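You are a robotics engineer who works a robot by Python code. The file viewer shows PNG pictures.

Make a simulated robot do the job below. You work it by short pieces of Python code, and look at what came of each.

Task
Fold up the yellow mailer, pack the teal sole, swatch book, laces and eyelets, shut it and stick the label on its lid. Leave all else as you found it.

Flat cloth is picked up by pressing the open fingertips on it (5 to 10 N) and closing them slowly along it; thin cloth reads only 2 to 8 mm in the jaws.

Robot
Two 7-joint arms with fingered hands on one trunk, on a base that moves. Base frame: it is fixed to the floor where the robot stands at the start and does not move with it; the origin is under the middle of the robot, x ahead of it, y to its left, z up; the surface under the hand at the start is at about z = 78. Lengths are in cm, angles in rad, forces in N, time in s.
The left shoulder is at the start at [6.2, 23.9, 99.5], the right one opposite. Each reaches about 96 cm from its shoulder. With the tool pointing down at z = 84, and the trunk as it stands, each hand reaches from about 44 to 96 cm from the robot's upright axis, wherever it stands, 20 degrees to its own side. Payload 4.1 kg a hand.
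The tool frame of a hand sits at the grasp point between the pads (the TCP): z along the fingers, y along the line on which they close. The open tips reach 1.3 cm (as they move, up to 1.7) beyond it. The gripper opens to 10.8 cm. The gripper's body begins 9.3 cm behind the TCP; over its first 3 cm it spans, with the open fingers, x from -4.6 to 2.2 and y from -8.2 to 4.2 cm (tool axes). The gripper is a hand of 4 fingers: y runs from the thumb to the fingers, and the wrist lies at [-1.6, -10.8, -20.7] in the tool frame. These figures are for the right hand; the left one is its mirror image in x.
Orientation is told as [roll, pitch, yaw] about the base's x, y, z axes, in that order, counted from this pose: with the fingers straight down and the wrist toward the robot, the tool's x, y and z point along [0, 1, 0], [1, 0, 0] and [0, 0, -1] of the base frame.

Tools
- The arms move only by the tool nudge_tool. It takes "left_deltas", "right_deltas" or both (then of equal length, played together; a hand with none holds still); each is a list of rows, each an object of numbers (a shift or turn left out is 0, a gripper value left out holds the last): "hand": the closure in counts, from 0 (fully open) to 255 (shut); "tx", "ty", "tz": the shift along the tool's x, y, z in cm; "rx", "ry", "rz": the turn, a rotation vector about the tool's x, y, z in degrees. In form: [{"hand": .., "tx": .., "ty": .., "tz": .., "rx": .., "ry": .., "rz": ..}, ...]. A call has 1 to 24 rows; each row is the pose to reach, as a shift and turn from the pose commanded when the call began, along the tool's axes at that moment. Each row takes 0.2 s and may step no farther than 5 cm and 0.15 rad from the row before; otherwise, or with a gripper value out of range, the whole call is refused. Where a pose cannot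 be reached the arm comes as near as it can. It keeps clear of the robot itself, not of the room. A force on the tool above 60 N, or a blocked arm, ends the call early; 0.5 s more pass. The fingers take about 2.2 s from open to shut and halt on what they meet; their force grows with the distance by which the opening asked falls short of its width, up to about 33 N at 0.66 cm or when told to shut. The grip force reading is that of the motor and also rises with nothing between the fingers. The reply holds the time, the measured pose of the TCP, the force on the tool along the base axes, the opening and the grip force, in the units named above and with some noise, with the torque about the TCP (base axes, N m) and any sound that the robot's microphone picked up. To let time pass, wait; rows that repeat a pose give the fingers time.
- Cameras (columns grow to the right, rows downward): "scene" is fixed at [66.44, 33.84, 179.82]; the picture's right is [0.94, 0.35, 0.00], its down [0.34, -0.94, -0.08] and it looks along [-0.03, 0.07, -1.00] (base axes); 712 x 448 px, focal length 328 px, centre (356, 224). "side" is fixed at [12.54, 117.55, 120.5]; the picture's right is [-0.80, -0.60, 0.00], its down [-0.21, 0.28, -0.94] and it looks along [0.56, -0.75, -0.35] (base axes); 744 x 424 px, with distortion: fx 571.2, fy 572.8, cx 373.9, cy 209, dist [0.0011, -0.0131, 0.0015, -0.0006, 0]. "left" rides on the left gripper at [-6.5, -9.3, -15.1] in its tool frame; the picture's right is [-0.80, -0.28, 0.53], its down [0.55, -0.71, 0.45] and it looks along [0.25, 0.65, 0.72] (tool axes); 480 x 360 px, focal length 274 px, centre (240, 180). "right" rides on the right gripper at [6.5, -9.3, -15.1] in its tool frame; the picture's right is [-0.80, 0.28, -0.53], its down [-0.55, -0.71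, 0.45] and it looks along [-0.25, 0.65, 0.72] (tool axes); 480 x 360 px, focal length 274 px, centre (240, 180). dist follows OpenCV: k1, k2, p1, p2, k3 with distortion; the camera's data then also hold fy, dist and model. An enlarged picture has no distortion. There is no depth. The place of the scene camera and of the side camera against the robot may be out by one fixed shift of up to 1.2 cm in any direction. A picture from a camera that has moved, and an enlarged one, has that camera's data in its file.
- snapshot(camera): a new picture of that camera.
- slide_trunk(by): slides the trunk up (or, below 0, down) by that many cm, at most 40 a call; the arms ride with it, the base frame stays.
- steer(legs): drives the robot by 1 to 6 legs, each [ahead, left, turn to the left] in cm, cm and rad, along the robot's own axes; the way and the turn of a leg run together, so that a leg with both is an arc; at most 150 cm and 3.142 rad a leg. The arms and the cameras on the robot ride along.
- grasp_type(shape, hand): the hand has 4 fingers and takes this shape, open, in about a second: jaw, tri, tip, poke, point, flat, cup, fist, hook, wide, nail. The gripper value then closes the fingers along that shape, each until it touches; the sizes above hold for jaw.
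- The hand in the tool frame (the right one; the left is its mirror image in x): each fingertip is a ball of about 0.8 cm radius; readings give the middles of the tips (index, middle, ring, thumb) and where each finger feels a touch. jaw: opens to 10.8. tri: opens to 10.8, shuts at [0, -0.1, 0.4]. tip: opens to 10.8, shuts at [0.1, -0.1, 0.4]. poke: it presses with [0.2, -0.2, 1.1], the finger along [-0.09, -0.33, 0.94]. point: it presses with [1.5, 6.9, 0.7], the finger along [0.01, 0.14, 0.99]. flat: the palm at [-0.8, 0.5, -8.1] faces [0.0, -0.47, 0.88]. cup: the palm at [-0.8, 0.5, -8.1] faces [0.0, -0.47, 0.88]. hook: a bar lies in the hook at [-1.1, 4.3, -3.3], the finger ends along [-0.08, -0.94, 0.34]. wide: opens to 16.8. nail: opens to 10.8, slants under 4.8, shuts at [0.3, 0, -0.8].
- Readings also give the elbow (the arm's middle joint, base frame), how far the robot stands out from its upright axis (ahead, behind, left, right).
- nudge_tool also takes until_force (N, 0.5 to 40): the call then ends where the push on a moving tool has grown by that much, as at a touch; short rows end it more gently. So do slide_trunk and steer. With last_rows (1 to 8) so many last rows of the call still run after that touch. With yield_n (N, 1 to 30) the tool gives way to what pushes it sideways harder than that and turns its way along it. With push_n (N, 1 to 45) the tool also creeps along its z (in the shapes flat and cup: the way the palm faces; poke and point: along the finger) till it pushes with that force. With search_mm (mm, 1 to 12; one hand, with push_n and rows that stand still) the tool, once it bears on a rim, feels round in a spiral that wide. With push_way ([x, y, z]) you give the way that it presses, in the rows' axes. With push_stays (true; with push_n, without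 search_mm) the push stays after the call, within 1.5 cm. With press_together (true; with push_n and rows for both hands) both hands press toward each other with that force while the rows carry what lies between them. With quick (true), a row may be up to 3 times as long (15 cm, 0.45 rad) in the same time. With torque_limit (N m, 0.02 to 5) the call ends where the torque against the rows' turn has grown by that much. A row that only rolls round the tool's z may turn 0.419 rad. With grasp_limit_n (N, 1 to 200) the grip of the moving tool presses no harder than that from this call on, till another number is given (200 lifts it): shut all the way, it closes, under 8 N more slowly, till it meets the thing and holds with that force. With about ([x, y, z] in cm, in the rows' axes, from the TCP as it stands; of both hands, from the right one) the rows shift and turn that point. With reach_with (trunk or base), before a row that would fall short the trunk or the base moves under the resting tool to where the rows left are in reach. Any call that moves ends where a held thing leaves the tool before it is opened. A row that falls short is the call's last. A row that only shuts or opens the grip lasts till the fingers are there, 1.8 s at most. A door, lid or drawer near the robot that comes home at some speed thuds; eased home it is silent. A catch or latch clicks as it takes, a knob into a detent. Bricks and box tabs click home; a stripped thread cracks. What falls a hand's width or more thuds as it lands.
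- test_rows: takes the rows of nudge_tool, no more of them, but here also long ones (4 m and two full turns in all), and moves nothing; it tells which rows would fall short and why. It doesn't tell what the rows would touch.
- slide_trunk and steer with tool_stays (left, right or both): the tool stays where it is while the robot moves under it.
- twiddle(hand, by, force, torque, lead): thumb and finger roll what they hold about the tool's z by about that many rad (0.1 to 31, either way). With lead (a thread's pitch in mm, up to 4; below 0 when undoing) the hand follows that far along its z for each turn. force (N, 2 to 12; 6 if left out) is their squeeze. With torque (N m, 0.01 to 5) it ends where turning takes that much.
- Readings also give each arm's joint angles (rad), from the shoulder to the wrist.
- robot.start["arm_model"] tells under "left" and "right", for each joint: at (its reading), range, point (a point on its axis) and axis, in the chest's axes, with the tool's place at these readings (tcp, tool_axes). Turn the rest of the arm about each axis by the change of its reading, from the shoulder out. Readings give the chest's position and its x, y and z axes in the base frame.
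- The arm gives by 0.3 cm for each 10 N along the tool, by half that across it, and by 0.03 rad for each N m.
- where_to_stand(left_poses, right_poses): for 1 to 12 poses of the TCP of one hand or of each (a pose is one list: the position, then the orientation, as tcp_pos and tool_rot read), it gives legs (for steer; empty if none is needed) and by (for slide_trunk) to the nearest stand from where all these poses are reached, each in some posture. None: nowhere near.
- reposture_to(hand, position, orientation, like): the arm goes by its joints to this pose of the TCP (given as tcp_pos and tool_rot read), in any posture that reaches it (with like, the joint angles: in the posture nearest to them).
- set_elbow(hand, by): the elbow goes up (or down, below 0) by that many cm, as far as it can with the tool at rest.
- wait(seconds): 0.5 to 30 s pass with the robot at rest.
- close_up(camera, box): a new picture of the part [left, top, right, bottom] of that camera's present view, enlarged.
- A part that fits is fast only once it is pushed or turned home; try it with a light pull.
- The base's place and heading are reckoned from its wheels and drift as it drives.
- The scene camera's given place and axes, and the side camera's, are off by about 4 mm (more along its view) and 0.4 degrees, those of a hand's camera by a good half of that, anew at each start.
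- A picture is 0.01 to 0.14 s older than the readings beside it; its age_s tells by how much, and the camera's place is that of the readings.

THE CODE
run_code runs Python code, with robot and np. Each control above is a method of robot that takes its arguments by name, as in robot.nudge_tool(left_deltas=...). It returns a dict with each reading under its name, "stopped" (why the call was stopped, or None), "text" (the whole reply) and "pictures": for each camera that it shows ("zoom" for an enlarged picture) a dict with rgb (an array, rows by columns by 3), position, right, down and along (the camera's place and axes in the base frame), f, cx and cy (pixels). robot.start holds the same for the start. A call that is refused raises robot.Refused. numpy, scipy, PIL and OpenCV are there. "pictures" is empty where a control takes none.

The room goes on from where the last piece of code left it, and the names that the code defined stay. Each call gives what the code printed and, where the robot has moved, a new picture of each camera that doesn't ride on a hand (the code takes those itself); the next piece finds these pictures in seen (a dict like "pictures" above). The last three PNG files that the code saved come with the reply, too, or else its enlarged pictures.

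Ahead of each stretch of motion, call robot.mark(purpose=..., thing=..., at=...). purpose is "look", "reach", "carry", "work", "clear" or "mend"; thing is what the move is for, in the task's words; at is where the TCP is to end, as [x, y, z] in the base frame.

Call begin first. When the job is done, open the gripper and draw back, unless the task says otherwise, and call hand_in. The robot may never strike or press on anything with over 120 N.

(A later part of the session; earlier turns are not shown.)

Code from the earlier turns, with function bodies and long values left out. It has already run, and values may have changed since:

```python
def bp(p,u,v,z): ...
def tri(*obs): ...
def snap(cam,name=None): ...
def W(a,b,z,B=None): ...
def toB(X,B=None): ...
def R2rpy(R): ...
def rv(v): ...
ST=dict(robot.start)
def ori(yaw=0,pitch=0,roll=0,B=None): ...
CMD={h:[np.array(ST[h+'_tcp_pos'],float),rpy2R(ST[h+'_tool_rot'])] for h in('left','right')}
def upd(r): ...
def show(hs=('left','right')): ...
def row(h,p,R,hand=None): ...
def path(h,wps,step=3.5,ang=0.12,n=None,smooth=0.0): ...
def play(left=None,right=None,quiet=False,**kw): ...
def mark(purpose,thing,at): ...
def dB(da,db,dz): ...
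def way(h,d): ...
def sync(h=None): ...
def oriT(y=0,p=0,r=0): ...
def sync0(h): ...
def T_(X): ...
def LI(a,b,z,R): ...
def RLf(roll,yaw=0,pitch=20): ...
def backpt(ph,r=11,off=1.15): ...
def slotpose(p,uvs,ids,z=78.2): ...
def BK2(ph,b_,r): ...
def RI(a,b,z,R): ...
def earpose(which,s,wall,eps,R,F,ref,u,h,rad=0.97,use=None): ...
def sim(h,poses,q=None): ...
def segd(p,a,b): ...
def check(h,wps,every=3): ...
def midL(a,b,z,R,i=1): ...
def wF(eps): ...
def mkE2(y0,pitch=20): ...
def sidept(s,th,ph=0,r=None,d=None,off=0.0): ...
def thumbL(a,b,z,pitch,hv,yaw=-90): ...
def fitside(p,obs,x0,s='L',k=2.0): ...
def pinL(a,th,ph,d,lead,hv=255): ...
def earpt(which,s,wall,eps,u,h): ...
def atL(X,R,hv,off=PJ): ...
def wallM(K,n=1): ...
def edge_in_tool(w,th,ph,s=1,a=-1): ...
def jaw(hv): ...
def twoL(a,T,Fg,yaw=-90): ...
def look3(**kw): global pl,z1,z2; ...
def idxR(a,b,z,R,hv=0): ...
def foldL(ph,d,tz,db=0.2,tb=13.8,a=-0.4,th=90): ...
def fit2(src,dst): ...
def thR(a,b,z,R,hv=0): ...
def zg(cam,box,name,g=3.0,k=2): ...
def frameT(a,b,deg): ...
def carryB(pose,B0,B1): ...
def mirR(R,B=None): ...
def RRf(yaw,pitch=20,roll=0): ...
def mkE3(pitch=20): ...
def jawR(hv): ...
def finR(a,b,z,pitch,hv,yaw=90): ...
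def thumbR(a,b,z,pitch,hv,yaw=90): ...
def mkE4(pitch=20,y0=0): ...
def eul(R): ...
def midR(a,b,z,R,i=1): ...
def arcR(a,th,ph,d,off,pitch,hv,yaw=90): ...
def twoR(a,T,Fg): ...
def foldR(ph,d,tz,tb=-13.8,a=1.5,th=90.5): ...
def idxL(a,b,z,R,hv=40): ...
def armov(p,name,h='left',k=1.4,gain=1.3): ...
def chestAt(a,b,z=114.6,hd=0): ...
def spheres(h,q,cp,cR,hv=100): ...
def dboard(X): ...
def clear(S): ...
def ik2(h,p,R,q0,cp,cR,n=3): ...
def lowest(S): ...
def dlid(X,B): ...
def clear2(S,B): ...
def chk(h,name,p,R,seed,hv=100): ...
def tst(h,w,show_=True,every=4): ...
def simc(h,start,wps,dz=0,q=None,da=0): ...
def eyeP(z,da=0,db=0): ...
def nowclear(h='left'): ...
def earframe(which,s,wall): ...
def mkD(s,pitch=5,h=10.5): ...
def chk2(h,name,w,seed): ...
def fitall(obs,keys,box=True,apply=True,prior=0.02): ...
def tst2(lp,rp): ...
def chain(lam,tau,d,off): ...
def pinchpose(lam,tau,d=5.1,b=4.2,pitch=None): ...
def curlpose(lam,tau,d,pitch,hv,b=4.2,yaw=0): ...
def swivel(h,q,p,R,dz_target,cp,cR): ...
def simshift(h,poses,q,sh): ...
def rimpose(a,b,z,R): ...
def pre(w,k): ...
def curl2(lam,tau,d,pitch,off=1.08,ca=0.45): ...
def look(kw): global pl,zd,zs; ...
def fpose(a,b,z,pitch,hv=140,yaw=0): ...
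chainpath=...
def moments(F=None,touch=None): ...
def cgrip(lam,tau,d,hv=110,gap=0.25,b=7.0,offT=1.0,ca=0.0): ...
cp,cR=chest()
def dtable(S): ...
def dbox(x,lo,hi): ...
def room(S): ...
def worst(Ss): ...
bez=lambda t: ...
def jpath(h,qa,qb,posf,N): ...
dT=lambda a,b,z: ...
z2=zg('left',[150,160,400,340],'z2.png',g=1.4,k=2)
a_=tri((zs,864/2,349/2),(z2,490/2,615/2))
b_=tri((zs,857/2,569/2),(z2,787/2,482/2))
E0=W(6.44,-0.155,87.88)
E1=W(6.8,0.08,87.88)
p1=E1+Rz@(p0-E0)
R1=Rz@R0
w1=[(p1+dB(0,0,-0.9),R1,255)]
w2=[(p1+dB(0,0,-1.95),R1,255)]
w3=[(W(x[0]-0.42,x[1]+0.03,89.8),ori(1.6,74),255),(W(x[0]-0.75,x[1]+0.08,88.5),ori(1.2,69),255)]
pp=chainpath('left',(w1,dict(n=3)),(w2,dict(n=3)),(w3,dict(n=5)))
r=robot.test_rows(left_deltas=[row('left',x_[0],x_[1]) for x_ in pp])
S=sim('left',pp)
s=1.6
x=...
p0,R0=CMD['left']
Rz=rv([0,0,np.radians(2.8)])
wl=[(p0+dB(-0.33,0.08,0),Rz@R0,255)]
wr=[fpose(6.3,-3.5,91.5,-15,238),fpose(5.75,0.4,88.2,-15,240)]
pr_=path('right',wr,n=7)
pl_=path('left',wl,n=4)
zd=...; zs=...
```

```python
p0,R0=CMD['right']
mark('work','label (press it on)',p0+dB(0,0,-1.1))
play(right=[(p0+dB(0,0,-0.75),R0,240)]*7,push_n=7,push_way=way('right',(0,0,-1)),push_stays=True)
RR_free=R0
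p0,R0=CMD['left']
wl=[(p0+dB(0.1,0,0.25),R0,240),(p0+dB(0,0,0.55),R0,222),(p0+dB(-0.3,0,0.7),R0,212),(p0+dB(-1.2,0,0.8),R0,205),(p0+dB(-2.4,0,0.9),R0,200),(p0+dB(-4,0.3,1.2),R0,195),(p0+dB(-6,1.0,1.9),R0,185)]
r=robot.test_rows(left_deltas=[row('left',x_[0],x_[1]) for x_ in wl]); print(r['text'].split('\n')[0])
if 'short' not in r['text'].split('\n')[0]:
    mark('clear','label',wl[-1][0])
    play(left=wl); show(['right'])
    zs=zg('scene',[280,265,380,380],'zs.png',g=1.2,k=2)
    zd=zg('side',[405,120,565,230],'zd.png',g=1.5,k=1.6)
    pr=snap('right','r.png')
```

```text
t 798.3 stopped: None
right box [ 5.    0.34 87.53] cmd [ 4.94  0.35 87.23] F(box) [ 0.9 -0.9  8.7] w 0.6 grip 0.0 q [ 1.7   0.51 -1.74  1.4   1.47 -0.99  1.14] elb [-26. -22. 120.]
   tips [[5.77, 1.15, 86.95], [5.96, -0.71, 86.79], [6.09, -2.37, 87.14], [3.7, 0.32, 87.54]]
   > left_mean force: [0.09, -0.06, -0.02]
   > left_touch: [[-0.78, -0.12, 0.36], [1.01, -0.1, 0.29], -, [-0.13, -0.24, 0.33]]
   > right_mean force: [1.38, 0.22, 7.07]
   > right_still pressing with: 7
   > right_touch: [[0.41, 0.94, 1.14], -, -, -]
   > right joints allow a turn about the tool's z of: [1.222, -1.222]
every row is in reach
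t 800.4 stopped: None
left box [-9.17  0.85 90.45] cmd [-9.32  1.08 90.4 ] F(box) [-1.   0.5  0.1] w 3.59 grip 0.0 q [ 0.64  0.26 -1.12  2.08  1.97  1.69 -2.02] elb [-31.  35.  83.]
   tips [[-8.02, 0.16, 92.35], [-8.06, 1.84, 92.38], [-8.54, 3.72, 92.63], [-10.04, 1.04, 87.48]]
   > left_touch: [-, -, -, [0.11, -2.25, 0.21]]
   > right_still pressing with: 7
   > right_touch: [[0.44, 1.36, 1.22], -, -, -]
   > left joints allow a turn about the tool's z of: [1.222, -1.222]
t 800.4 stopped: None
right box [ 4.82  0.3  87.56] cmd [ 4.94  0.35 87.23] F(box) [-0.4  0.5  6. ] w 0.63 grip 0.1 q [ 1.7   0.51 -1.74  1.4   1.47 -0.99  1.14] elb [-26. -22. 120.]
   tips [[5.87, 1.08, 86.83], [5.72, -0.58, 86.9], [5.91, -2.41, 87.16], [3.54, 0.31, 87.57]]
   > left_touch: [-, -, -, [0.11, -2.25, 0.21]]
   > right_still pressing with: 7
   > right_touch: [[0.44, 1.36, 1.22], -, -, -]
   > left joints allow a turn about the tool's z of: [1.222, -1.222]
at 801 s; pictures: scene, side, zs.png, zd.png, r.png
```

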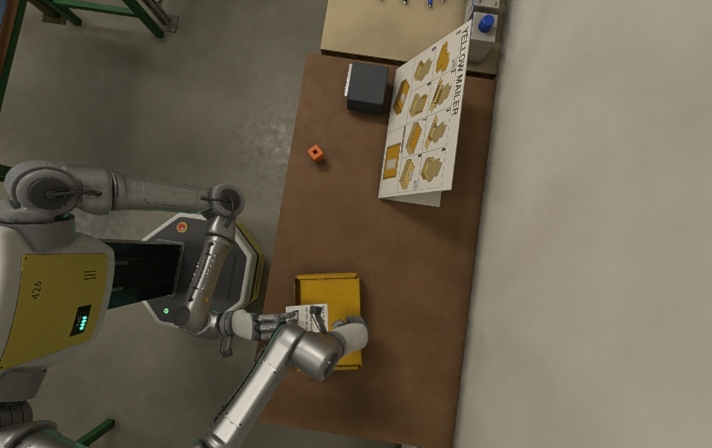

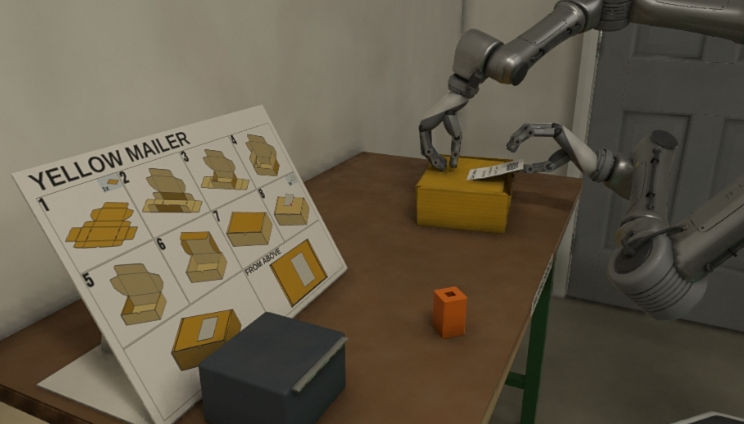

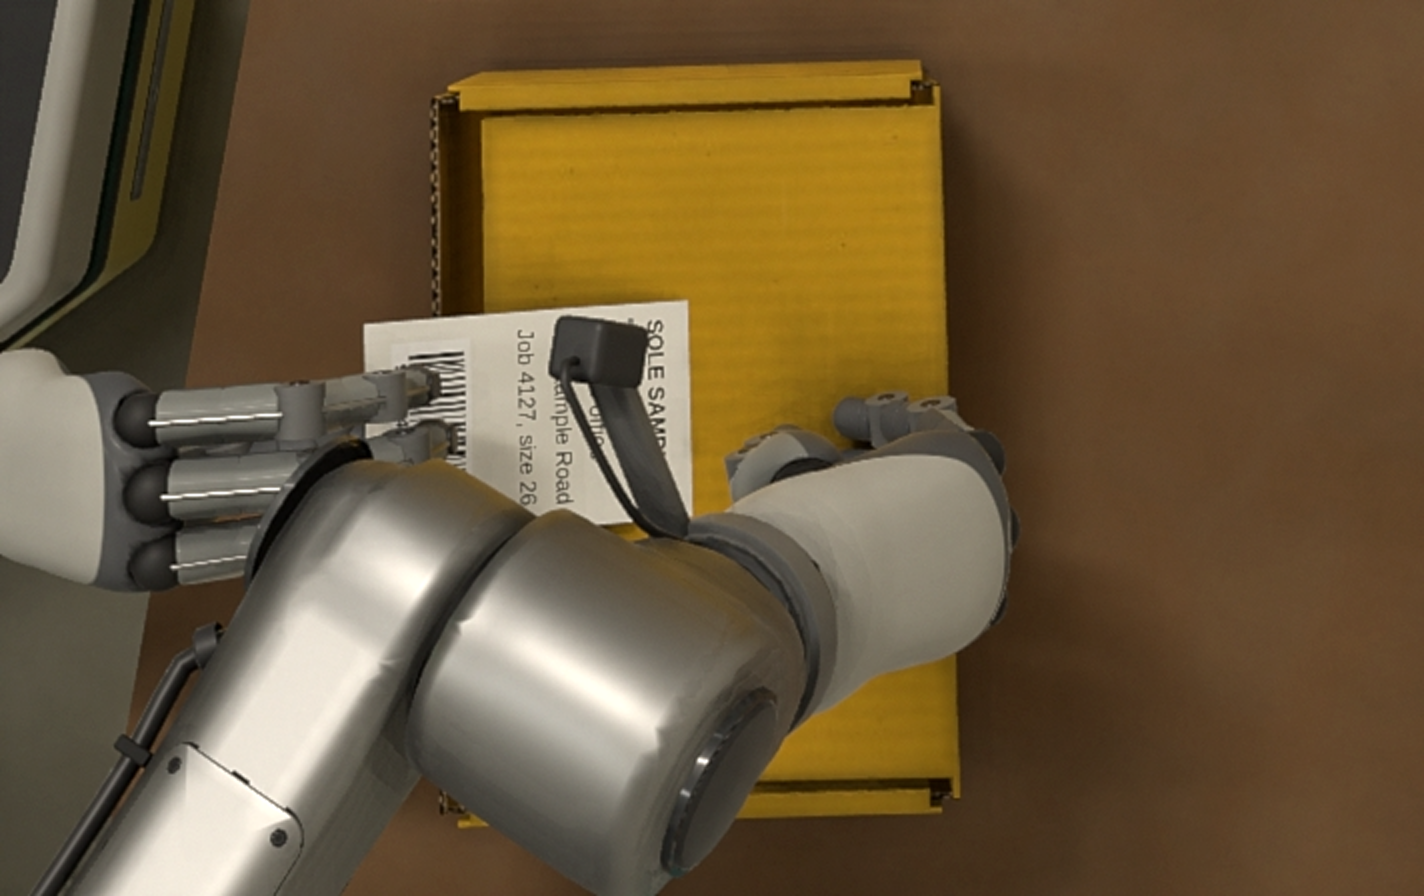

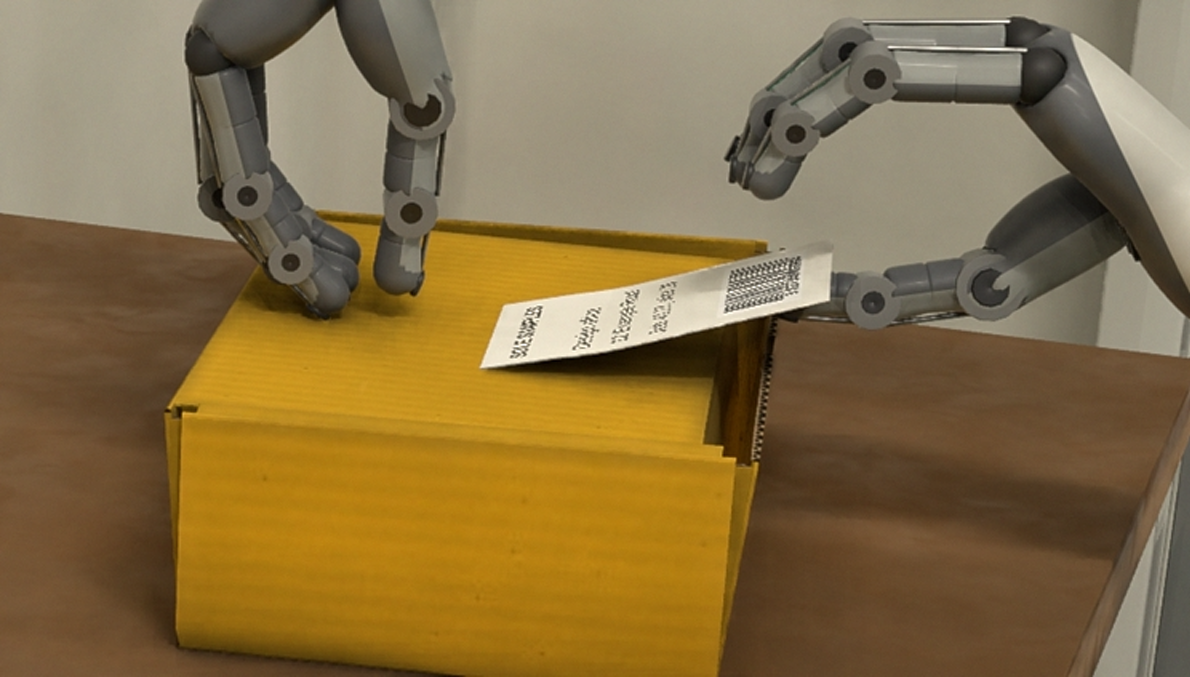

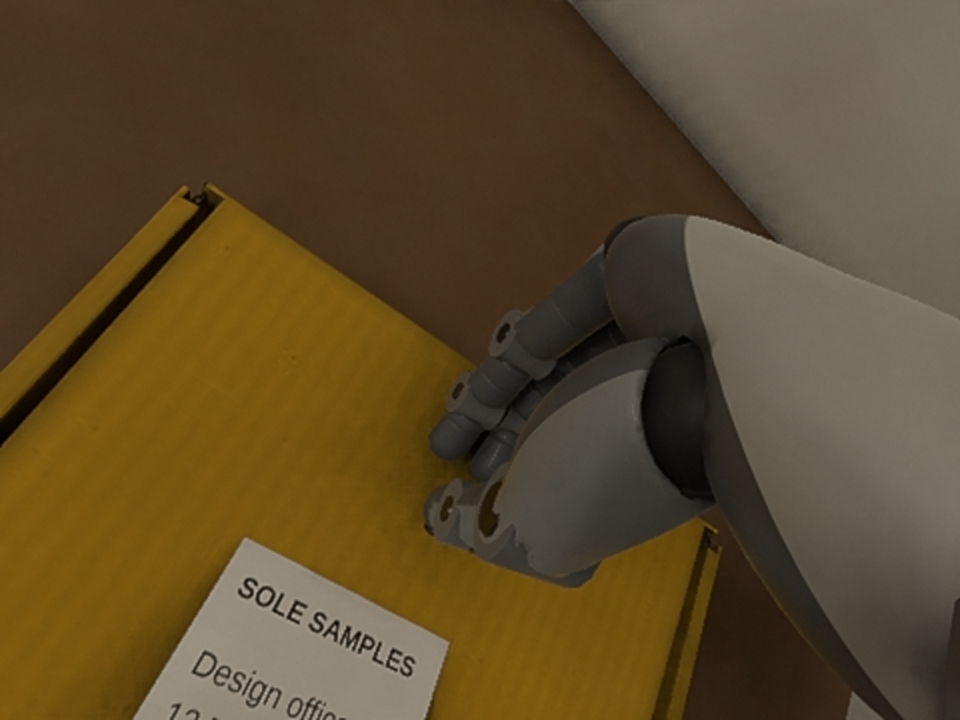

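```python
sync('right'); CMD['right'][1]=RR_free
p0,R0=CMD['left']
mark('mend','label (grip it again)',p0)
pr_=path('right',[fpose(4.8,0.45,89.6,-15,240)],n=4)
play(left=[(p0+dB(0,0,-0.3),R0,215),(p0+dB(0,0,-0.5),R0,240)]+[(p0+dB(0,0,-0.5),R0,255)]*4,right=pr_,grasp_limit_n=8)
zs=zg('scene',[280,265,380,380],'zs.png',g=1.2,k=2)
zd=zg('side',[405,120,565,230],'zd.png',g=1.5,k=1.6)
pr=snap('right','r.png')
```

```text
t 802.8 stopped: None
left box [-9.13  0.93 89.93] cmd [-9.32  1.08 89.9 ] F(box) [-0.9 -0.2 -0.6] w 0.7 grip 8.2 q [ 0.64  0.26 -1.13  2.07  1.96  1.68 -2.  ] elb [-31.  35.  83.]
   tips [[-8.69, 0.16, 89.98], [-8.71, 1.96, 90.45], [-9.24, 3.72, 90.23], [-9.39, 0.8, 88.94]]
right box [ 3.92  0.54 90.26] cmd [ 3.83  0.45 90.29] F(box) [-0.2  0.6 -0.3] w 0.61 grip 0.0 q [ 1.73  0.55 -1.72  1.45  1.49 -1.03  1.15] elb [-27. -23. 122.]
   tips [[4.89, 1.41, 89.52], [4.85, -0.52, 89.6], [5.01, -2.17, 89.87], [2.64, 0.55, 90.28]]
   > left_mean force: [0.21, -0.01, 0.27]
   > left_touch: [[-0.8, -0.38, 0.18], [1.08, -0.17, 0.15], -, [-0.3, -0.42, 0.15]]
   > right_mean force: [-0.33, -0.22, 0.19]
   > left joints allow a turn about the tool's z of: [1.222, -1.222]
   > right joints allow a turn about the tool's z of: [1.396, -1.396]
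at 803 s; pictures: scene, side, zs.png, zd.png, r.png
```

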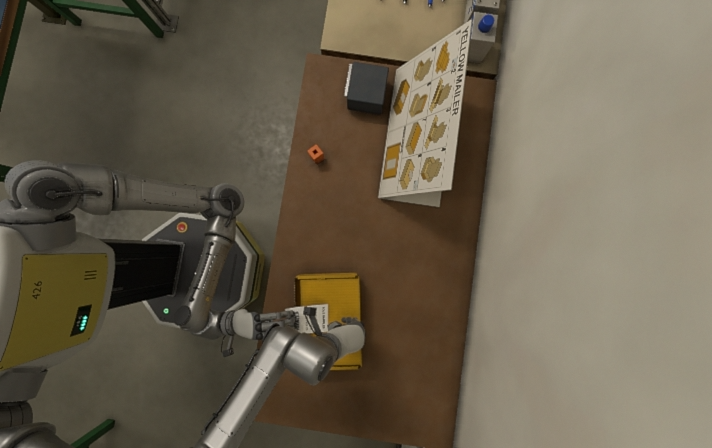

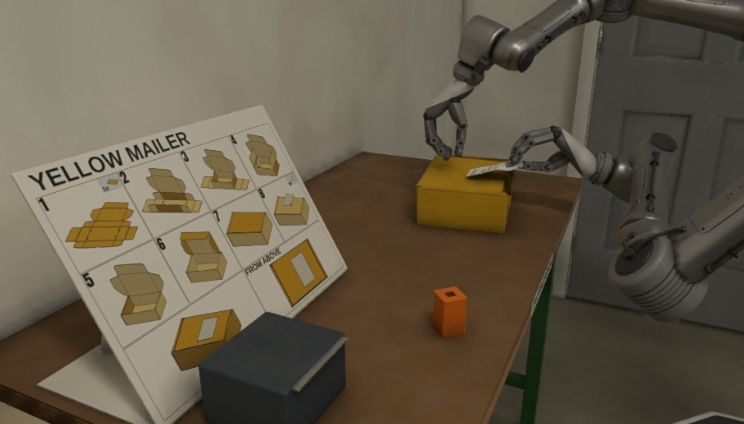

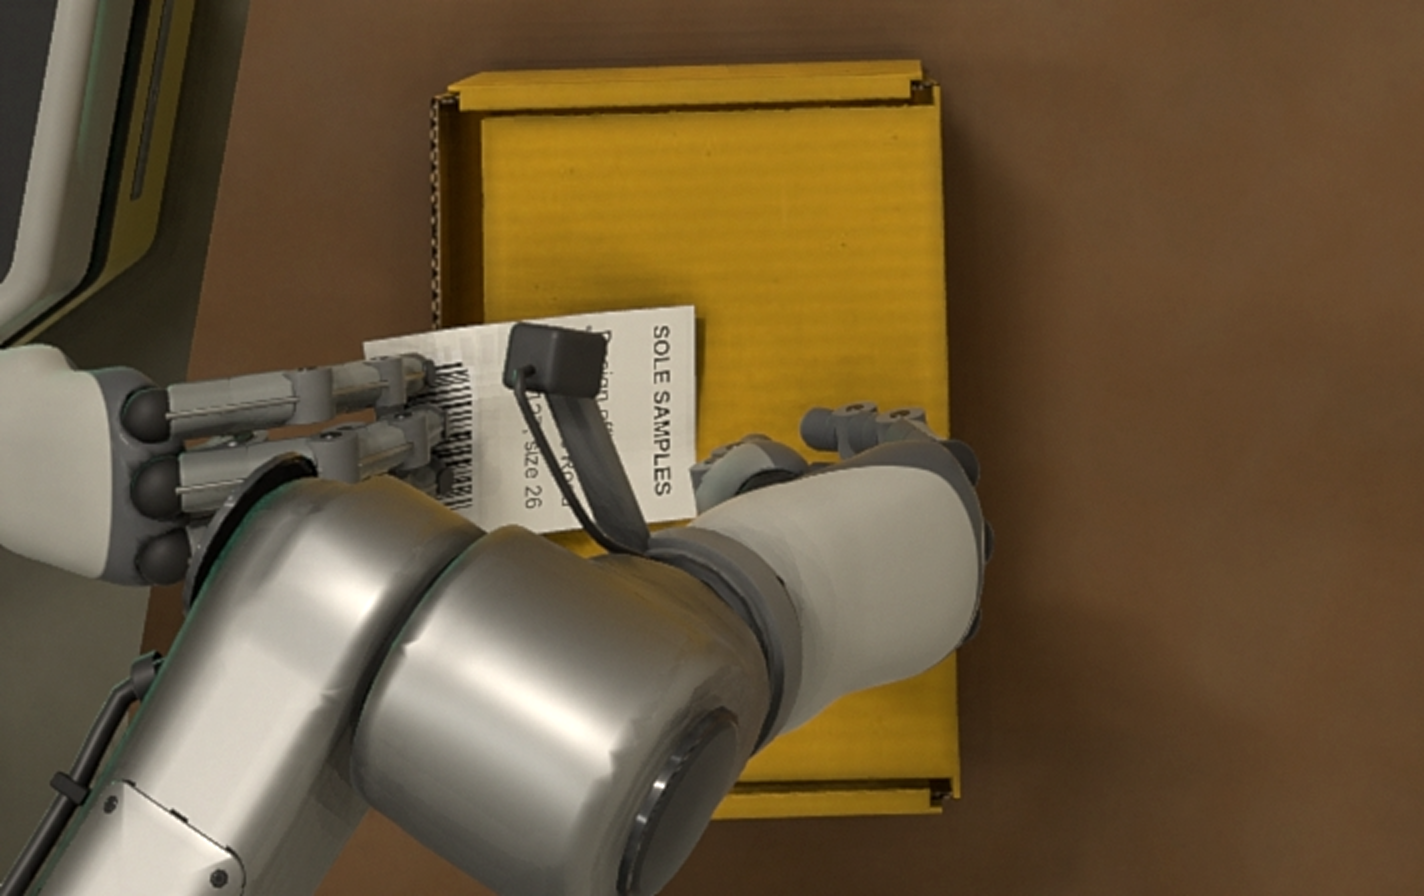

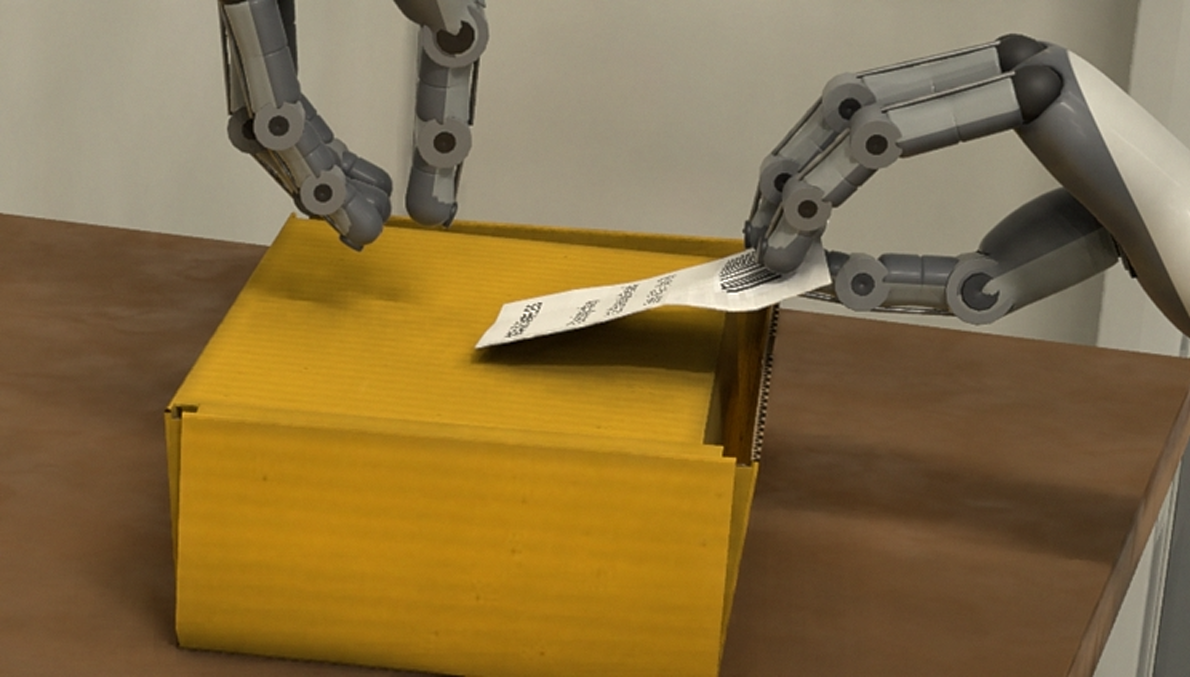

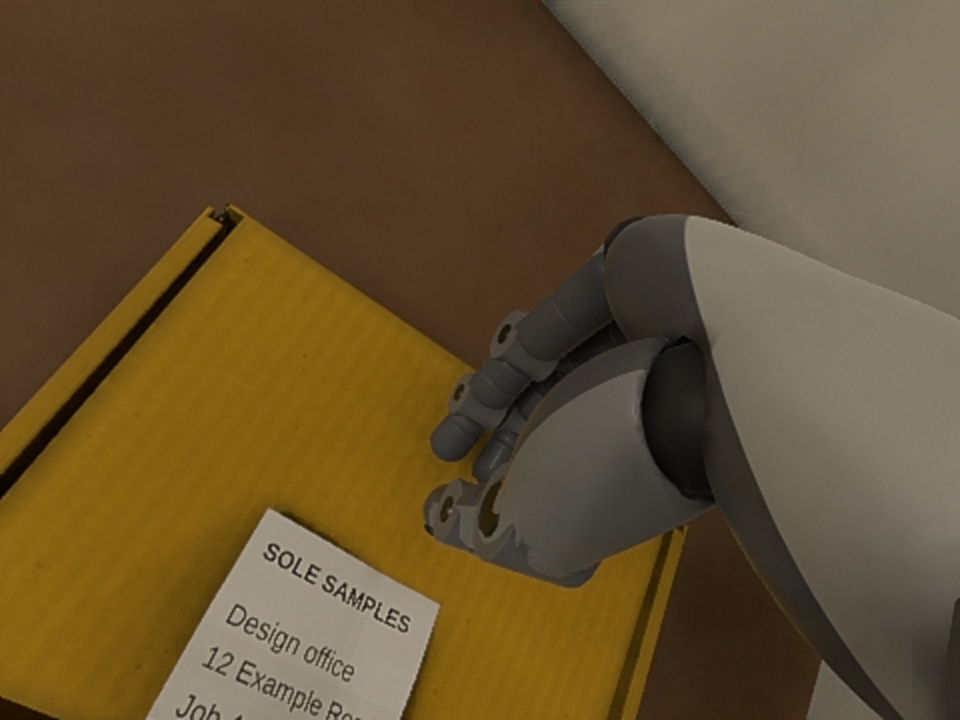

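```python
s=1.6
for o in(((zs,694/2,305/2),(zd,475/s,348/s)),((zs,697/2,517/2),(zd,503/s,304/s)),((zs,363/2,341/2),(zd,831/s,283/s))):
    x=tri(*o); print(np.round(toB(x[0]),2),x[1])
p0,R0=CMD['left']
wl=[(p0+dB(2.8,-0.5,0.6),R0,255),(p0+dB(5.6,-1.1,0.4),R0,255),(p0+dB(5.95,-1.1,-0.4),R0,255),(p0+dB(5.85,-1.1,-1.45),R0,255)]
pp=path('left',wl,step=1.1)
r=robot.test_rows(left_deltas=[row('left',x_[0],x_[1]) for x_ in pp]); print(r['text'].split('\n')[0])
if 'short' not in r['text'].split('\n')[0]:
    mark('carry','label',wl[-1][0])
    play(left=pp)
    zs=zg('scene',[280,265,380,380],'zs.png',g=1.2,k=2)
    zd=zg('side',[405,120,565,230],'zd.png',g=1.5,k=1.6)
    pr=snap('right','r.png')
```

```text
[ 0.63  5.11 86.52] [array([ 0.7, -0. ]), array([0.9, 0.1])]
[ 0.51 -2.49 85.87] [array([0.4, 0. ]), array([0.5, 0.2])]
[-10.53   4.66  89.46] [array([ 2.1, -0.2]), array([ 2.8, -0.2])]
every row is in reach
t 804.9 stopped: None
left box [-3.29 -0.06 88.46] cmd [-3.47 -0.02 88.45] F(box) [ 0.2 -0.4  0.4] w 0.0 grip 8.0 q [ 0.69  0.26 -1.07  1.9   2.03  1.59 -1.89] elb [-30.  34.  84.]
   tips [[-2.94, -0.77, 88.34], [-2.97, 1.01, 88.63], [-3.49, 2.75, 88.44], [-3.41, -0.15, 87.19]]
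   > left_touch: [[-0.69, -0.53, 0.3], [1.08, -0.24, 0.43], -, [-0.07, -0.49, 0.33]]
   > left joints allow a turn about the tool's z of: [1.047, -1.222]
at 805 s; pictures: scene, side, zs.png, zd.png, r.png
```

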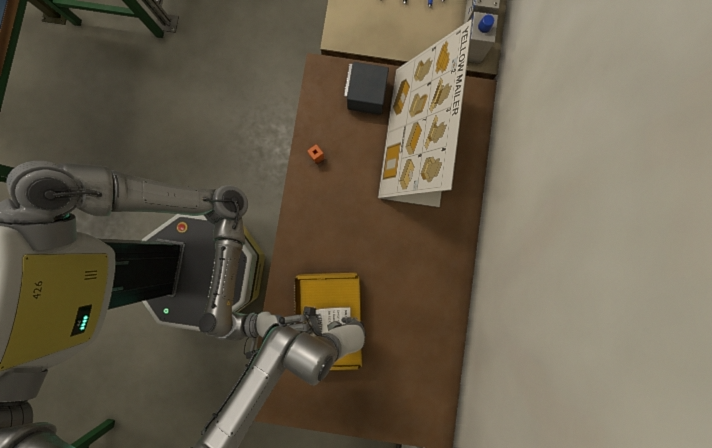

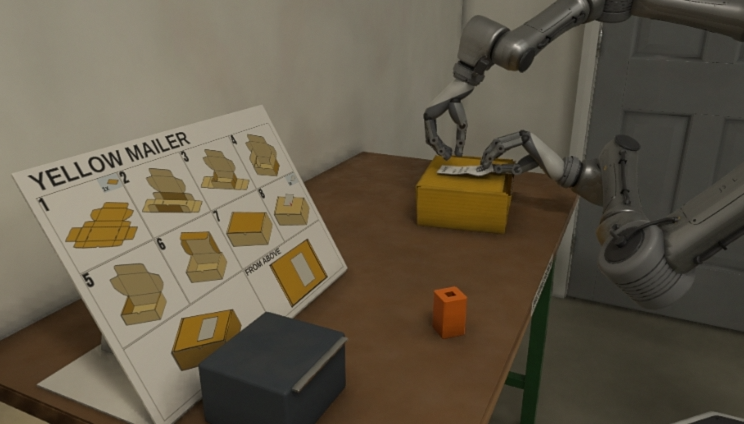

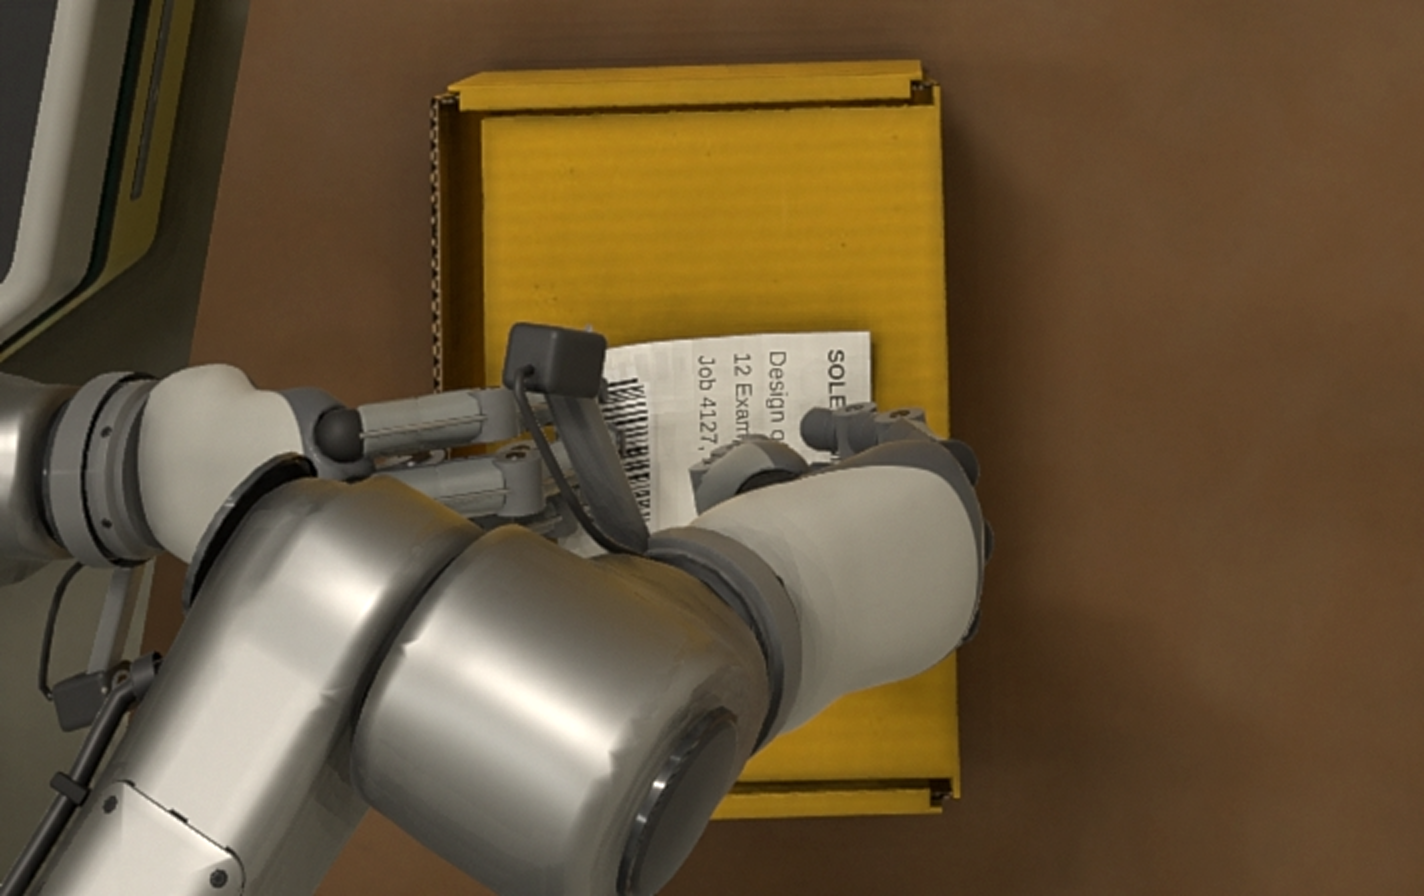

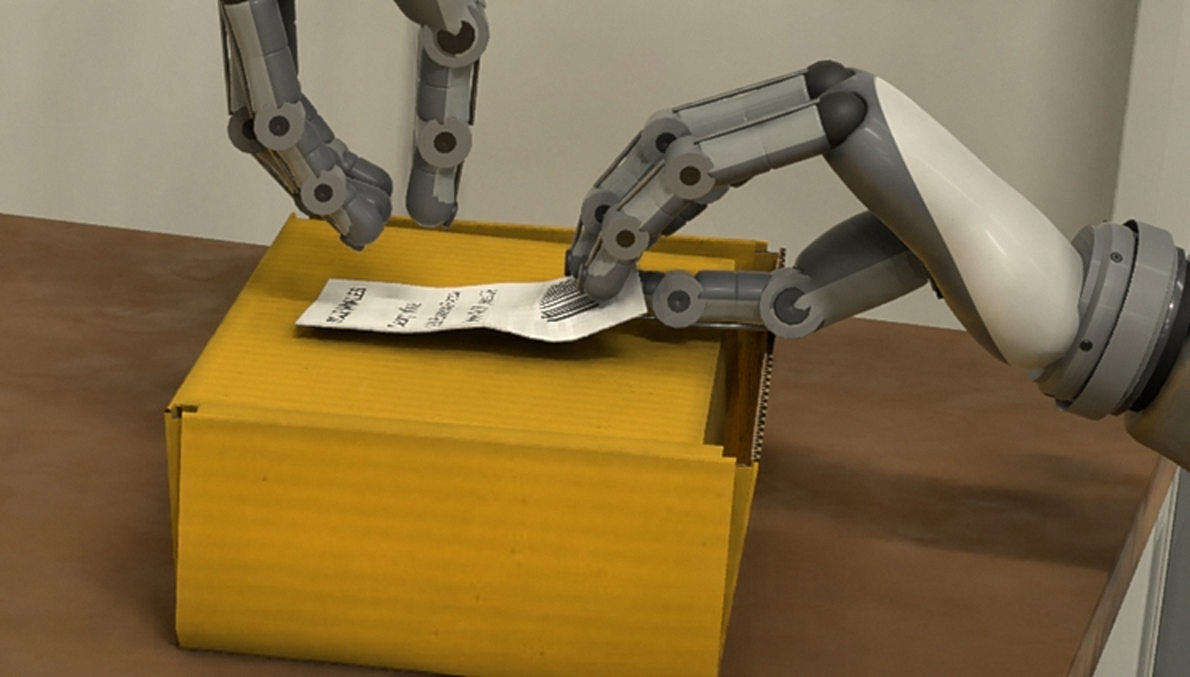

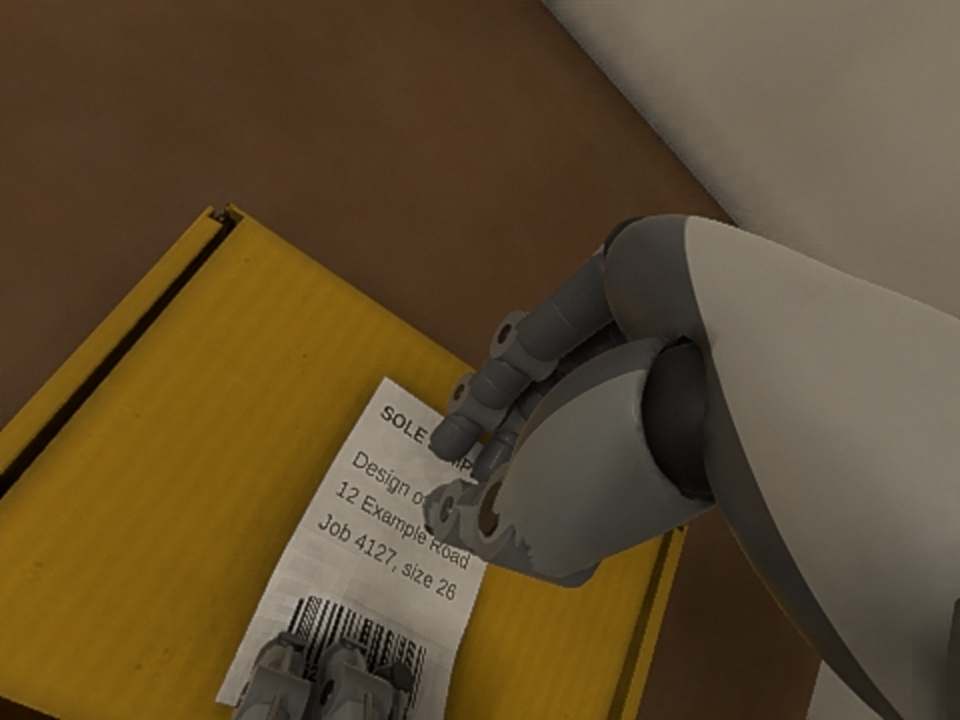

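```python
p0,R0=CMD['right']
mark('work','label (press it on)',p0+dB(0,0,-2.9))
play(right=[(p0+dB(0,0,-1.3),R0,240),(p0+dB(0,0,-2.2),R0,240)],quiet=True)
p0,R0=CMD['right']; RR_free=R0
play(right=[(p0+dB(0,0,-0.4),R0,240)]*7,push_n=12,push_way=way('right',(0,0,-1)),push_stays=True)
p0,R0=CMD['left']; y=R0[:,1]
wl=[(p0+y*0.5,R0,235),(p0+y*1.0,R0,215),(p0+y*1.45,R0,205),(p0+y*1.45,R0,205),(p0+y*1.45,R0,205)]
mark('clear','label',wl[-1][0])
play(left=wl); show(['right'])
zd=zg('side',[430,135,540,200],'zd.png',g=1.5,k=1.6)
pr=snap('right','r.png')
z2=zg('left',[150,160,400,340],'z2.png',g=1.4,k=2)
```

```text
t 807.7 stopped: None
right box [ 3.88  0.58 87.42] cmd [ 3.83  0.58 86.95] F(box) [-0.7 -0.2 14.1] w 0.66 grip 0.0 q [ 1.69  0.53 -1.73  1.44  1.44 -1.    1.18] elb [-26. -23. 120.]
   tips [[4.57, 1.39, 86.92], [4.78, -0.42, 86.81], [4.98, -2.13, 87.03], [2.6, 0.59, 87.43]]
   > left_mean force: [-0.34, -0.36, 0.0]
   > left_touch: [[-0.76, -0.61, 0.32], [0.99, -0.63, 0.37], -, [-0.07, -0.57, 0.26]]
   > right_mean force: [1.01, 0.31, 11.93]
   > right_still pressing with: 12
   > right_touch: [[0.4, 0.94, 1.18], [-1.21, 1.02, 1.16], -, -]
   > right joints allow a turn about the tool's z of: [1.396, -1.396]
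t 809.2 stopped: None
left box [-2.92 -0.1  89.83] cmd [-2.95  0.01 89.8 ] F(box) [-0.1 -0.4 -0.2] w 2.91 grip 0.0 q [ 0.7   0.26 -1.04  1.91  2.05  1.58 -1.92] elb [-29.  34.  85.]
   tips [[-1.76, -0.89, 91.47], [-1.99, 0.95, 91.32], [-2.48, 2.79, 91.61], [-3.64, 0.02, 86.98]]
   > left_mean force: [1.49, -1.03, -0.09]
   > left_touch: [-, -, -, [0.23, -2.17, 0.17]]
   > right_mean force: [-3.34, -1.45, 13.63]
   > right_still pressing with: 12
   > right_touch: [[0.38, 1.16, 1.33], [-1.39, 1.0, 1.42], -, -]
   > left joints allow a turn about the tool's z of: [1.047, -1.222]
t 809.2 stopped: None
right box [ 3.91  0.53 87.64] cmd [ 3.83  0.58 86.95] F(box) [-3.9  0.  12.2] w 0.51 grip 0.0 q [ 1.69  0.53 -1.73  1.44  1.44 -1.    1.18] elb [-26. -23. 120.]
   tips [[4.75, 1.35, 86.97], [4.94, -0.44, 86.88], [5.01, -2.17, 87.25], [2.63, 0.54, 87.65]]
   > left_mean force: [1.49, -1.03, -0.09]
   > left_touch: [-, -, -, [0.23, -2.17, 0.17]]
   > right_mean force: [-3.34, -1.45, 13.63]
   > right_still pressing with: 12
   > right_touch: [[0.38, 1.16, 1.33], [-1.39, 1.0, 1.42], -, -]
   > left joints allow a turn about the tool's z of: [1.047, -1.222]
at 810 s; pictures: scene, side, zd.png, r.png, z2.png
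```

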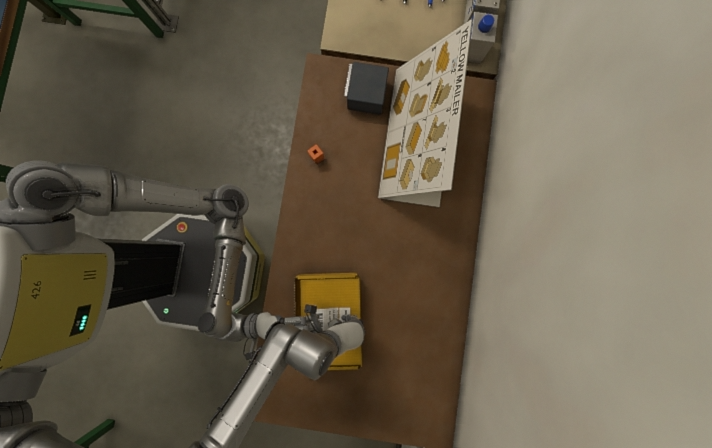

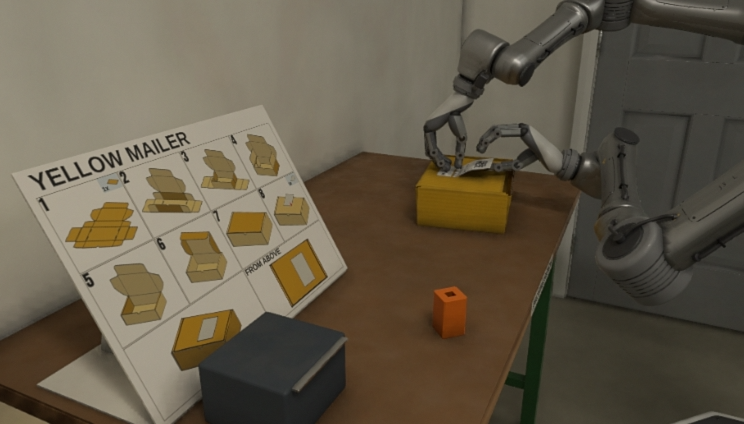

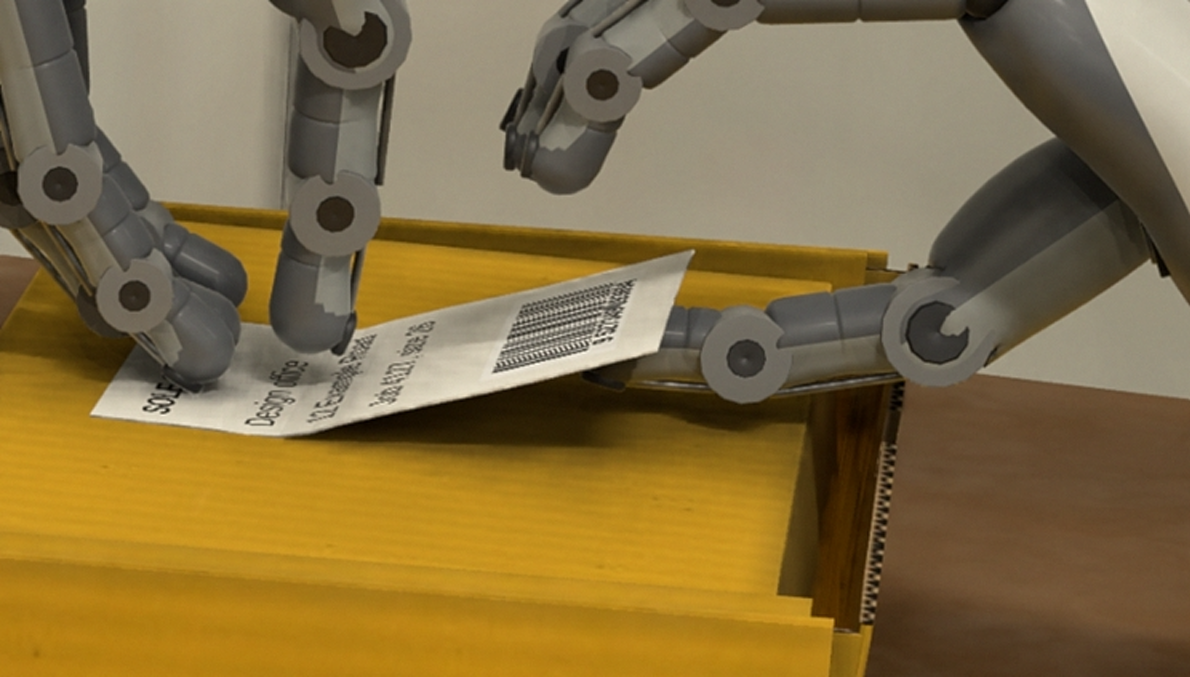

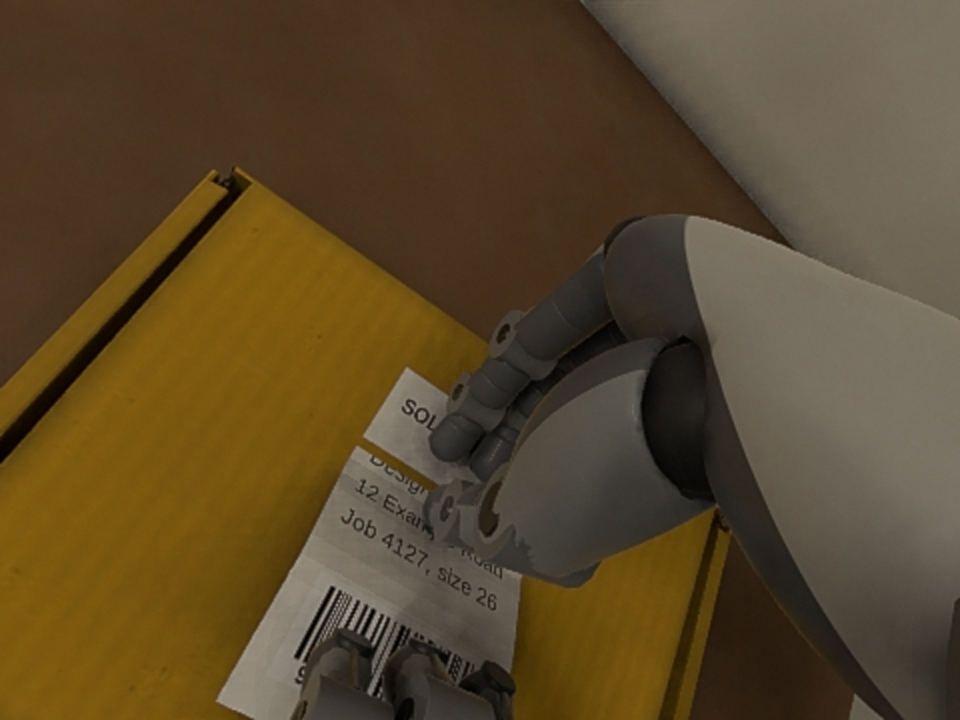

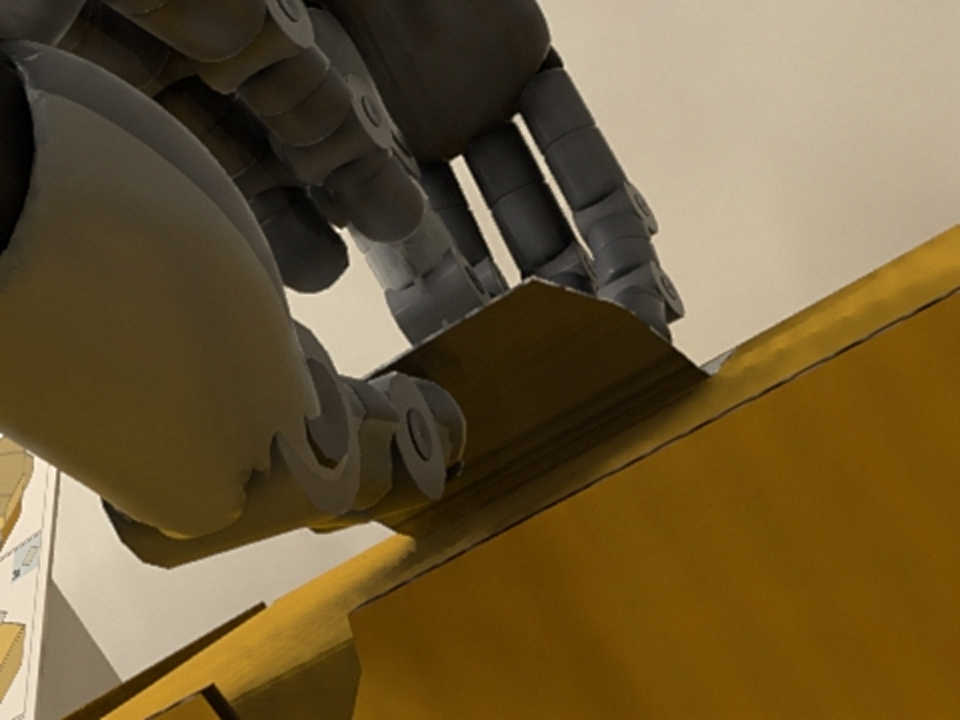

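```python
p0,R0=CMD['left']; th=np.array(ST['left_fingertips'][3]); T0=p0+R0@th; print(th,toB(T0))
wl=[]
for k,(da,dz,dp) in enumerate([(-0.2,0,3),(-0.45,0.02,6),(-0.75,0.05,9),(-1.1,0.08,11),(-1.5,0.1,12)]):
    R=R0@rv([np.radians(dp),0,0]); wl.append((T0+dB(da,0,dz)-R@th,R,205))
print(np.degrees(R2rpy(wl[-1][1])),np.degrees(R2rpy(R0)))
mark('clear','label (peel the thumb off)',wl[-1][0])
play(left=wl,until_force=5); show(['right'])
zd=zg('side',[430,135,540,200],'zd.png',g=1.5,k=1.6)
pr=snap('right','r.png')
z2=zg('left',[150,160,400,340],'z2.png',g=1.4,k=2)
```

```text
[ 0.17 -2.92  0.35] [-3.68213585  0.13092755 86.95220799]
[ -0.         -57.          25.71000516] [ -0.         -69.          25.71000516]
t 811.4 stopped: stopped in row 4 (left hand): the force on the tool changed by as much as was asked; the commanded pose now lies on the row's line, as far along as the tool got
left box [-2.8   0.01 89.81] cmd [-2.8   0.01 89.81] F(box) [ 1.4  0.7 -0.1] w 2.68 grip 0.1 q [ 0.7   0.25 -0.97  1.95  2.18  1.6  -1.99] elb [-29.  34.  85.]
   tips [[-1.5, -0.82, 91.17], [-1.7, 1.07, 91.17], [-2.19, 2.83, 91.52], [-3.67, 0.15, 87.47]]
   > left_touch: [-, -, -, [0.03, -1.66, 0.2]]
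   > right_still pressing with: 12
   > right_touch: [[0.41, 1.33, 1.19], -, -, -]
   > left joints allow a turn about the tool's z of: [0.873, -1.222]
   > stopped in row 4 (left hand): the force on the tool changed by as much as was asked; the commanded pose now lies on the row's line, as far along as the tool got
t 811.4 stopped: stopped in row 4 (left hand): the force on the tool changed by as much as was asked; the commanded pose now lies on the row's line, as far along as the tool got
right box [ 3.89  0.51 87.43] cmd [ 3.83  0.58 86.95] F(box) [-4.   0.7 12.6] w 0.74 grip 0.1 q [ 1.69  0.53 -1.73  1.45  1.44 -1.    1.18] elb [-27. -23. 120.]
   tips [[4.9, 1.43, 86.73], [4.86, -0.45, 86.76], [4.99, -2.2, 87.03], [2.61, 0.52, 87.44]]
   > left_touch: [-, -, -, [0.03, -1.66, 0.2]]
   > right_still pressing with: 12
   > right_touch: [[0.41, 1.33, 1.19], -, -, -]
   > left joints allow a turn about the tool's z of: [0.873, -1.222]
   > stopped in row 4 (left hand): the force on the tool changed by as much as was asked; the commanded pose now lies on the row's line, as far along as the tool got
at 811 s; pictures: scene, side, zd.png, r.png, z2.png
```

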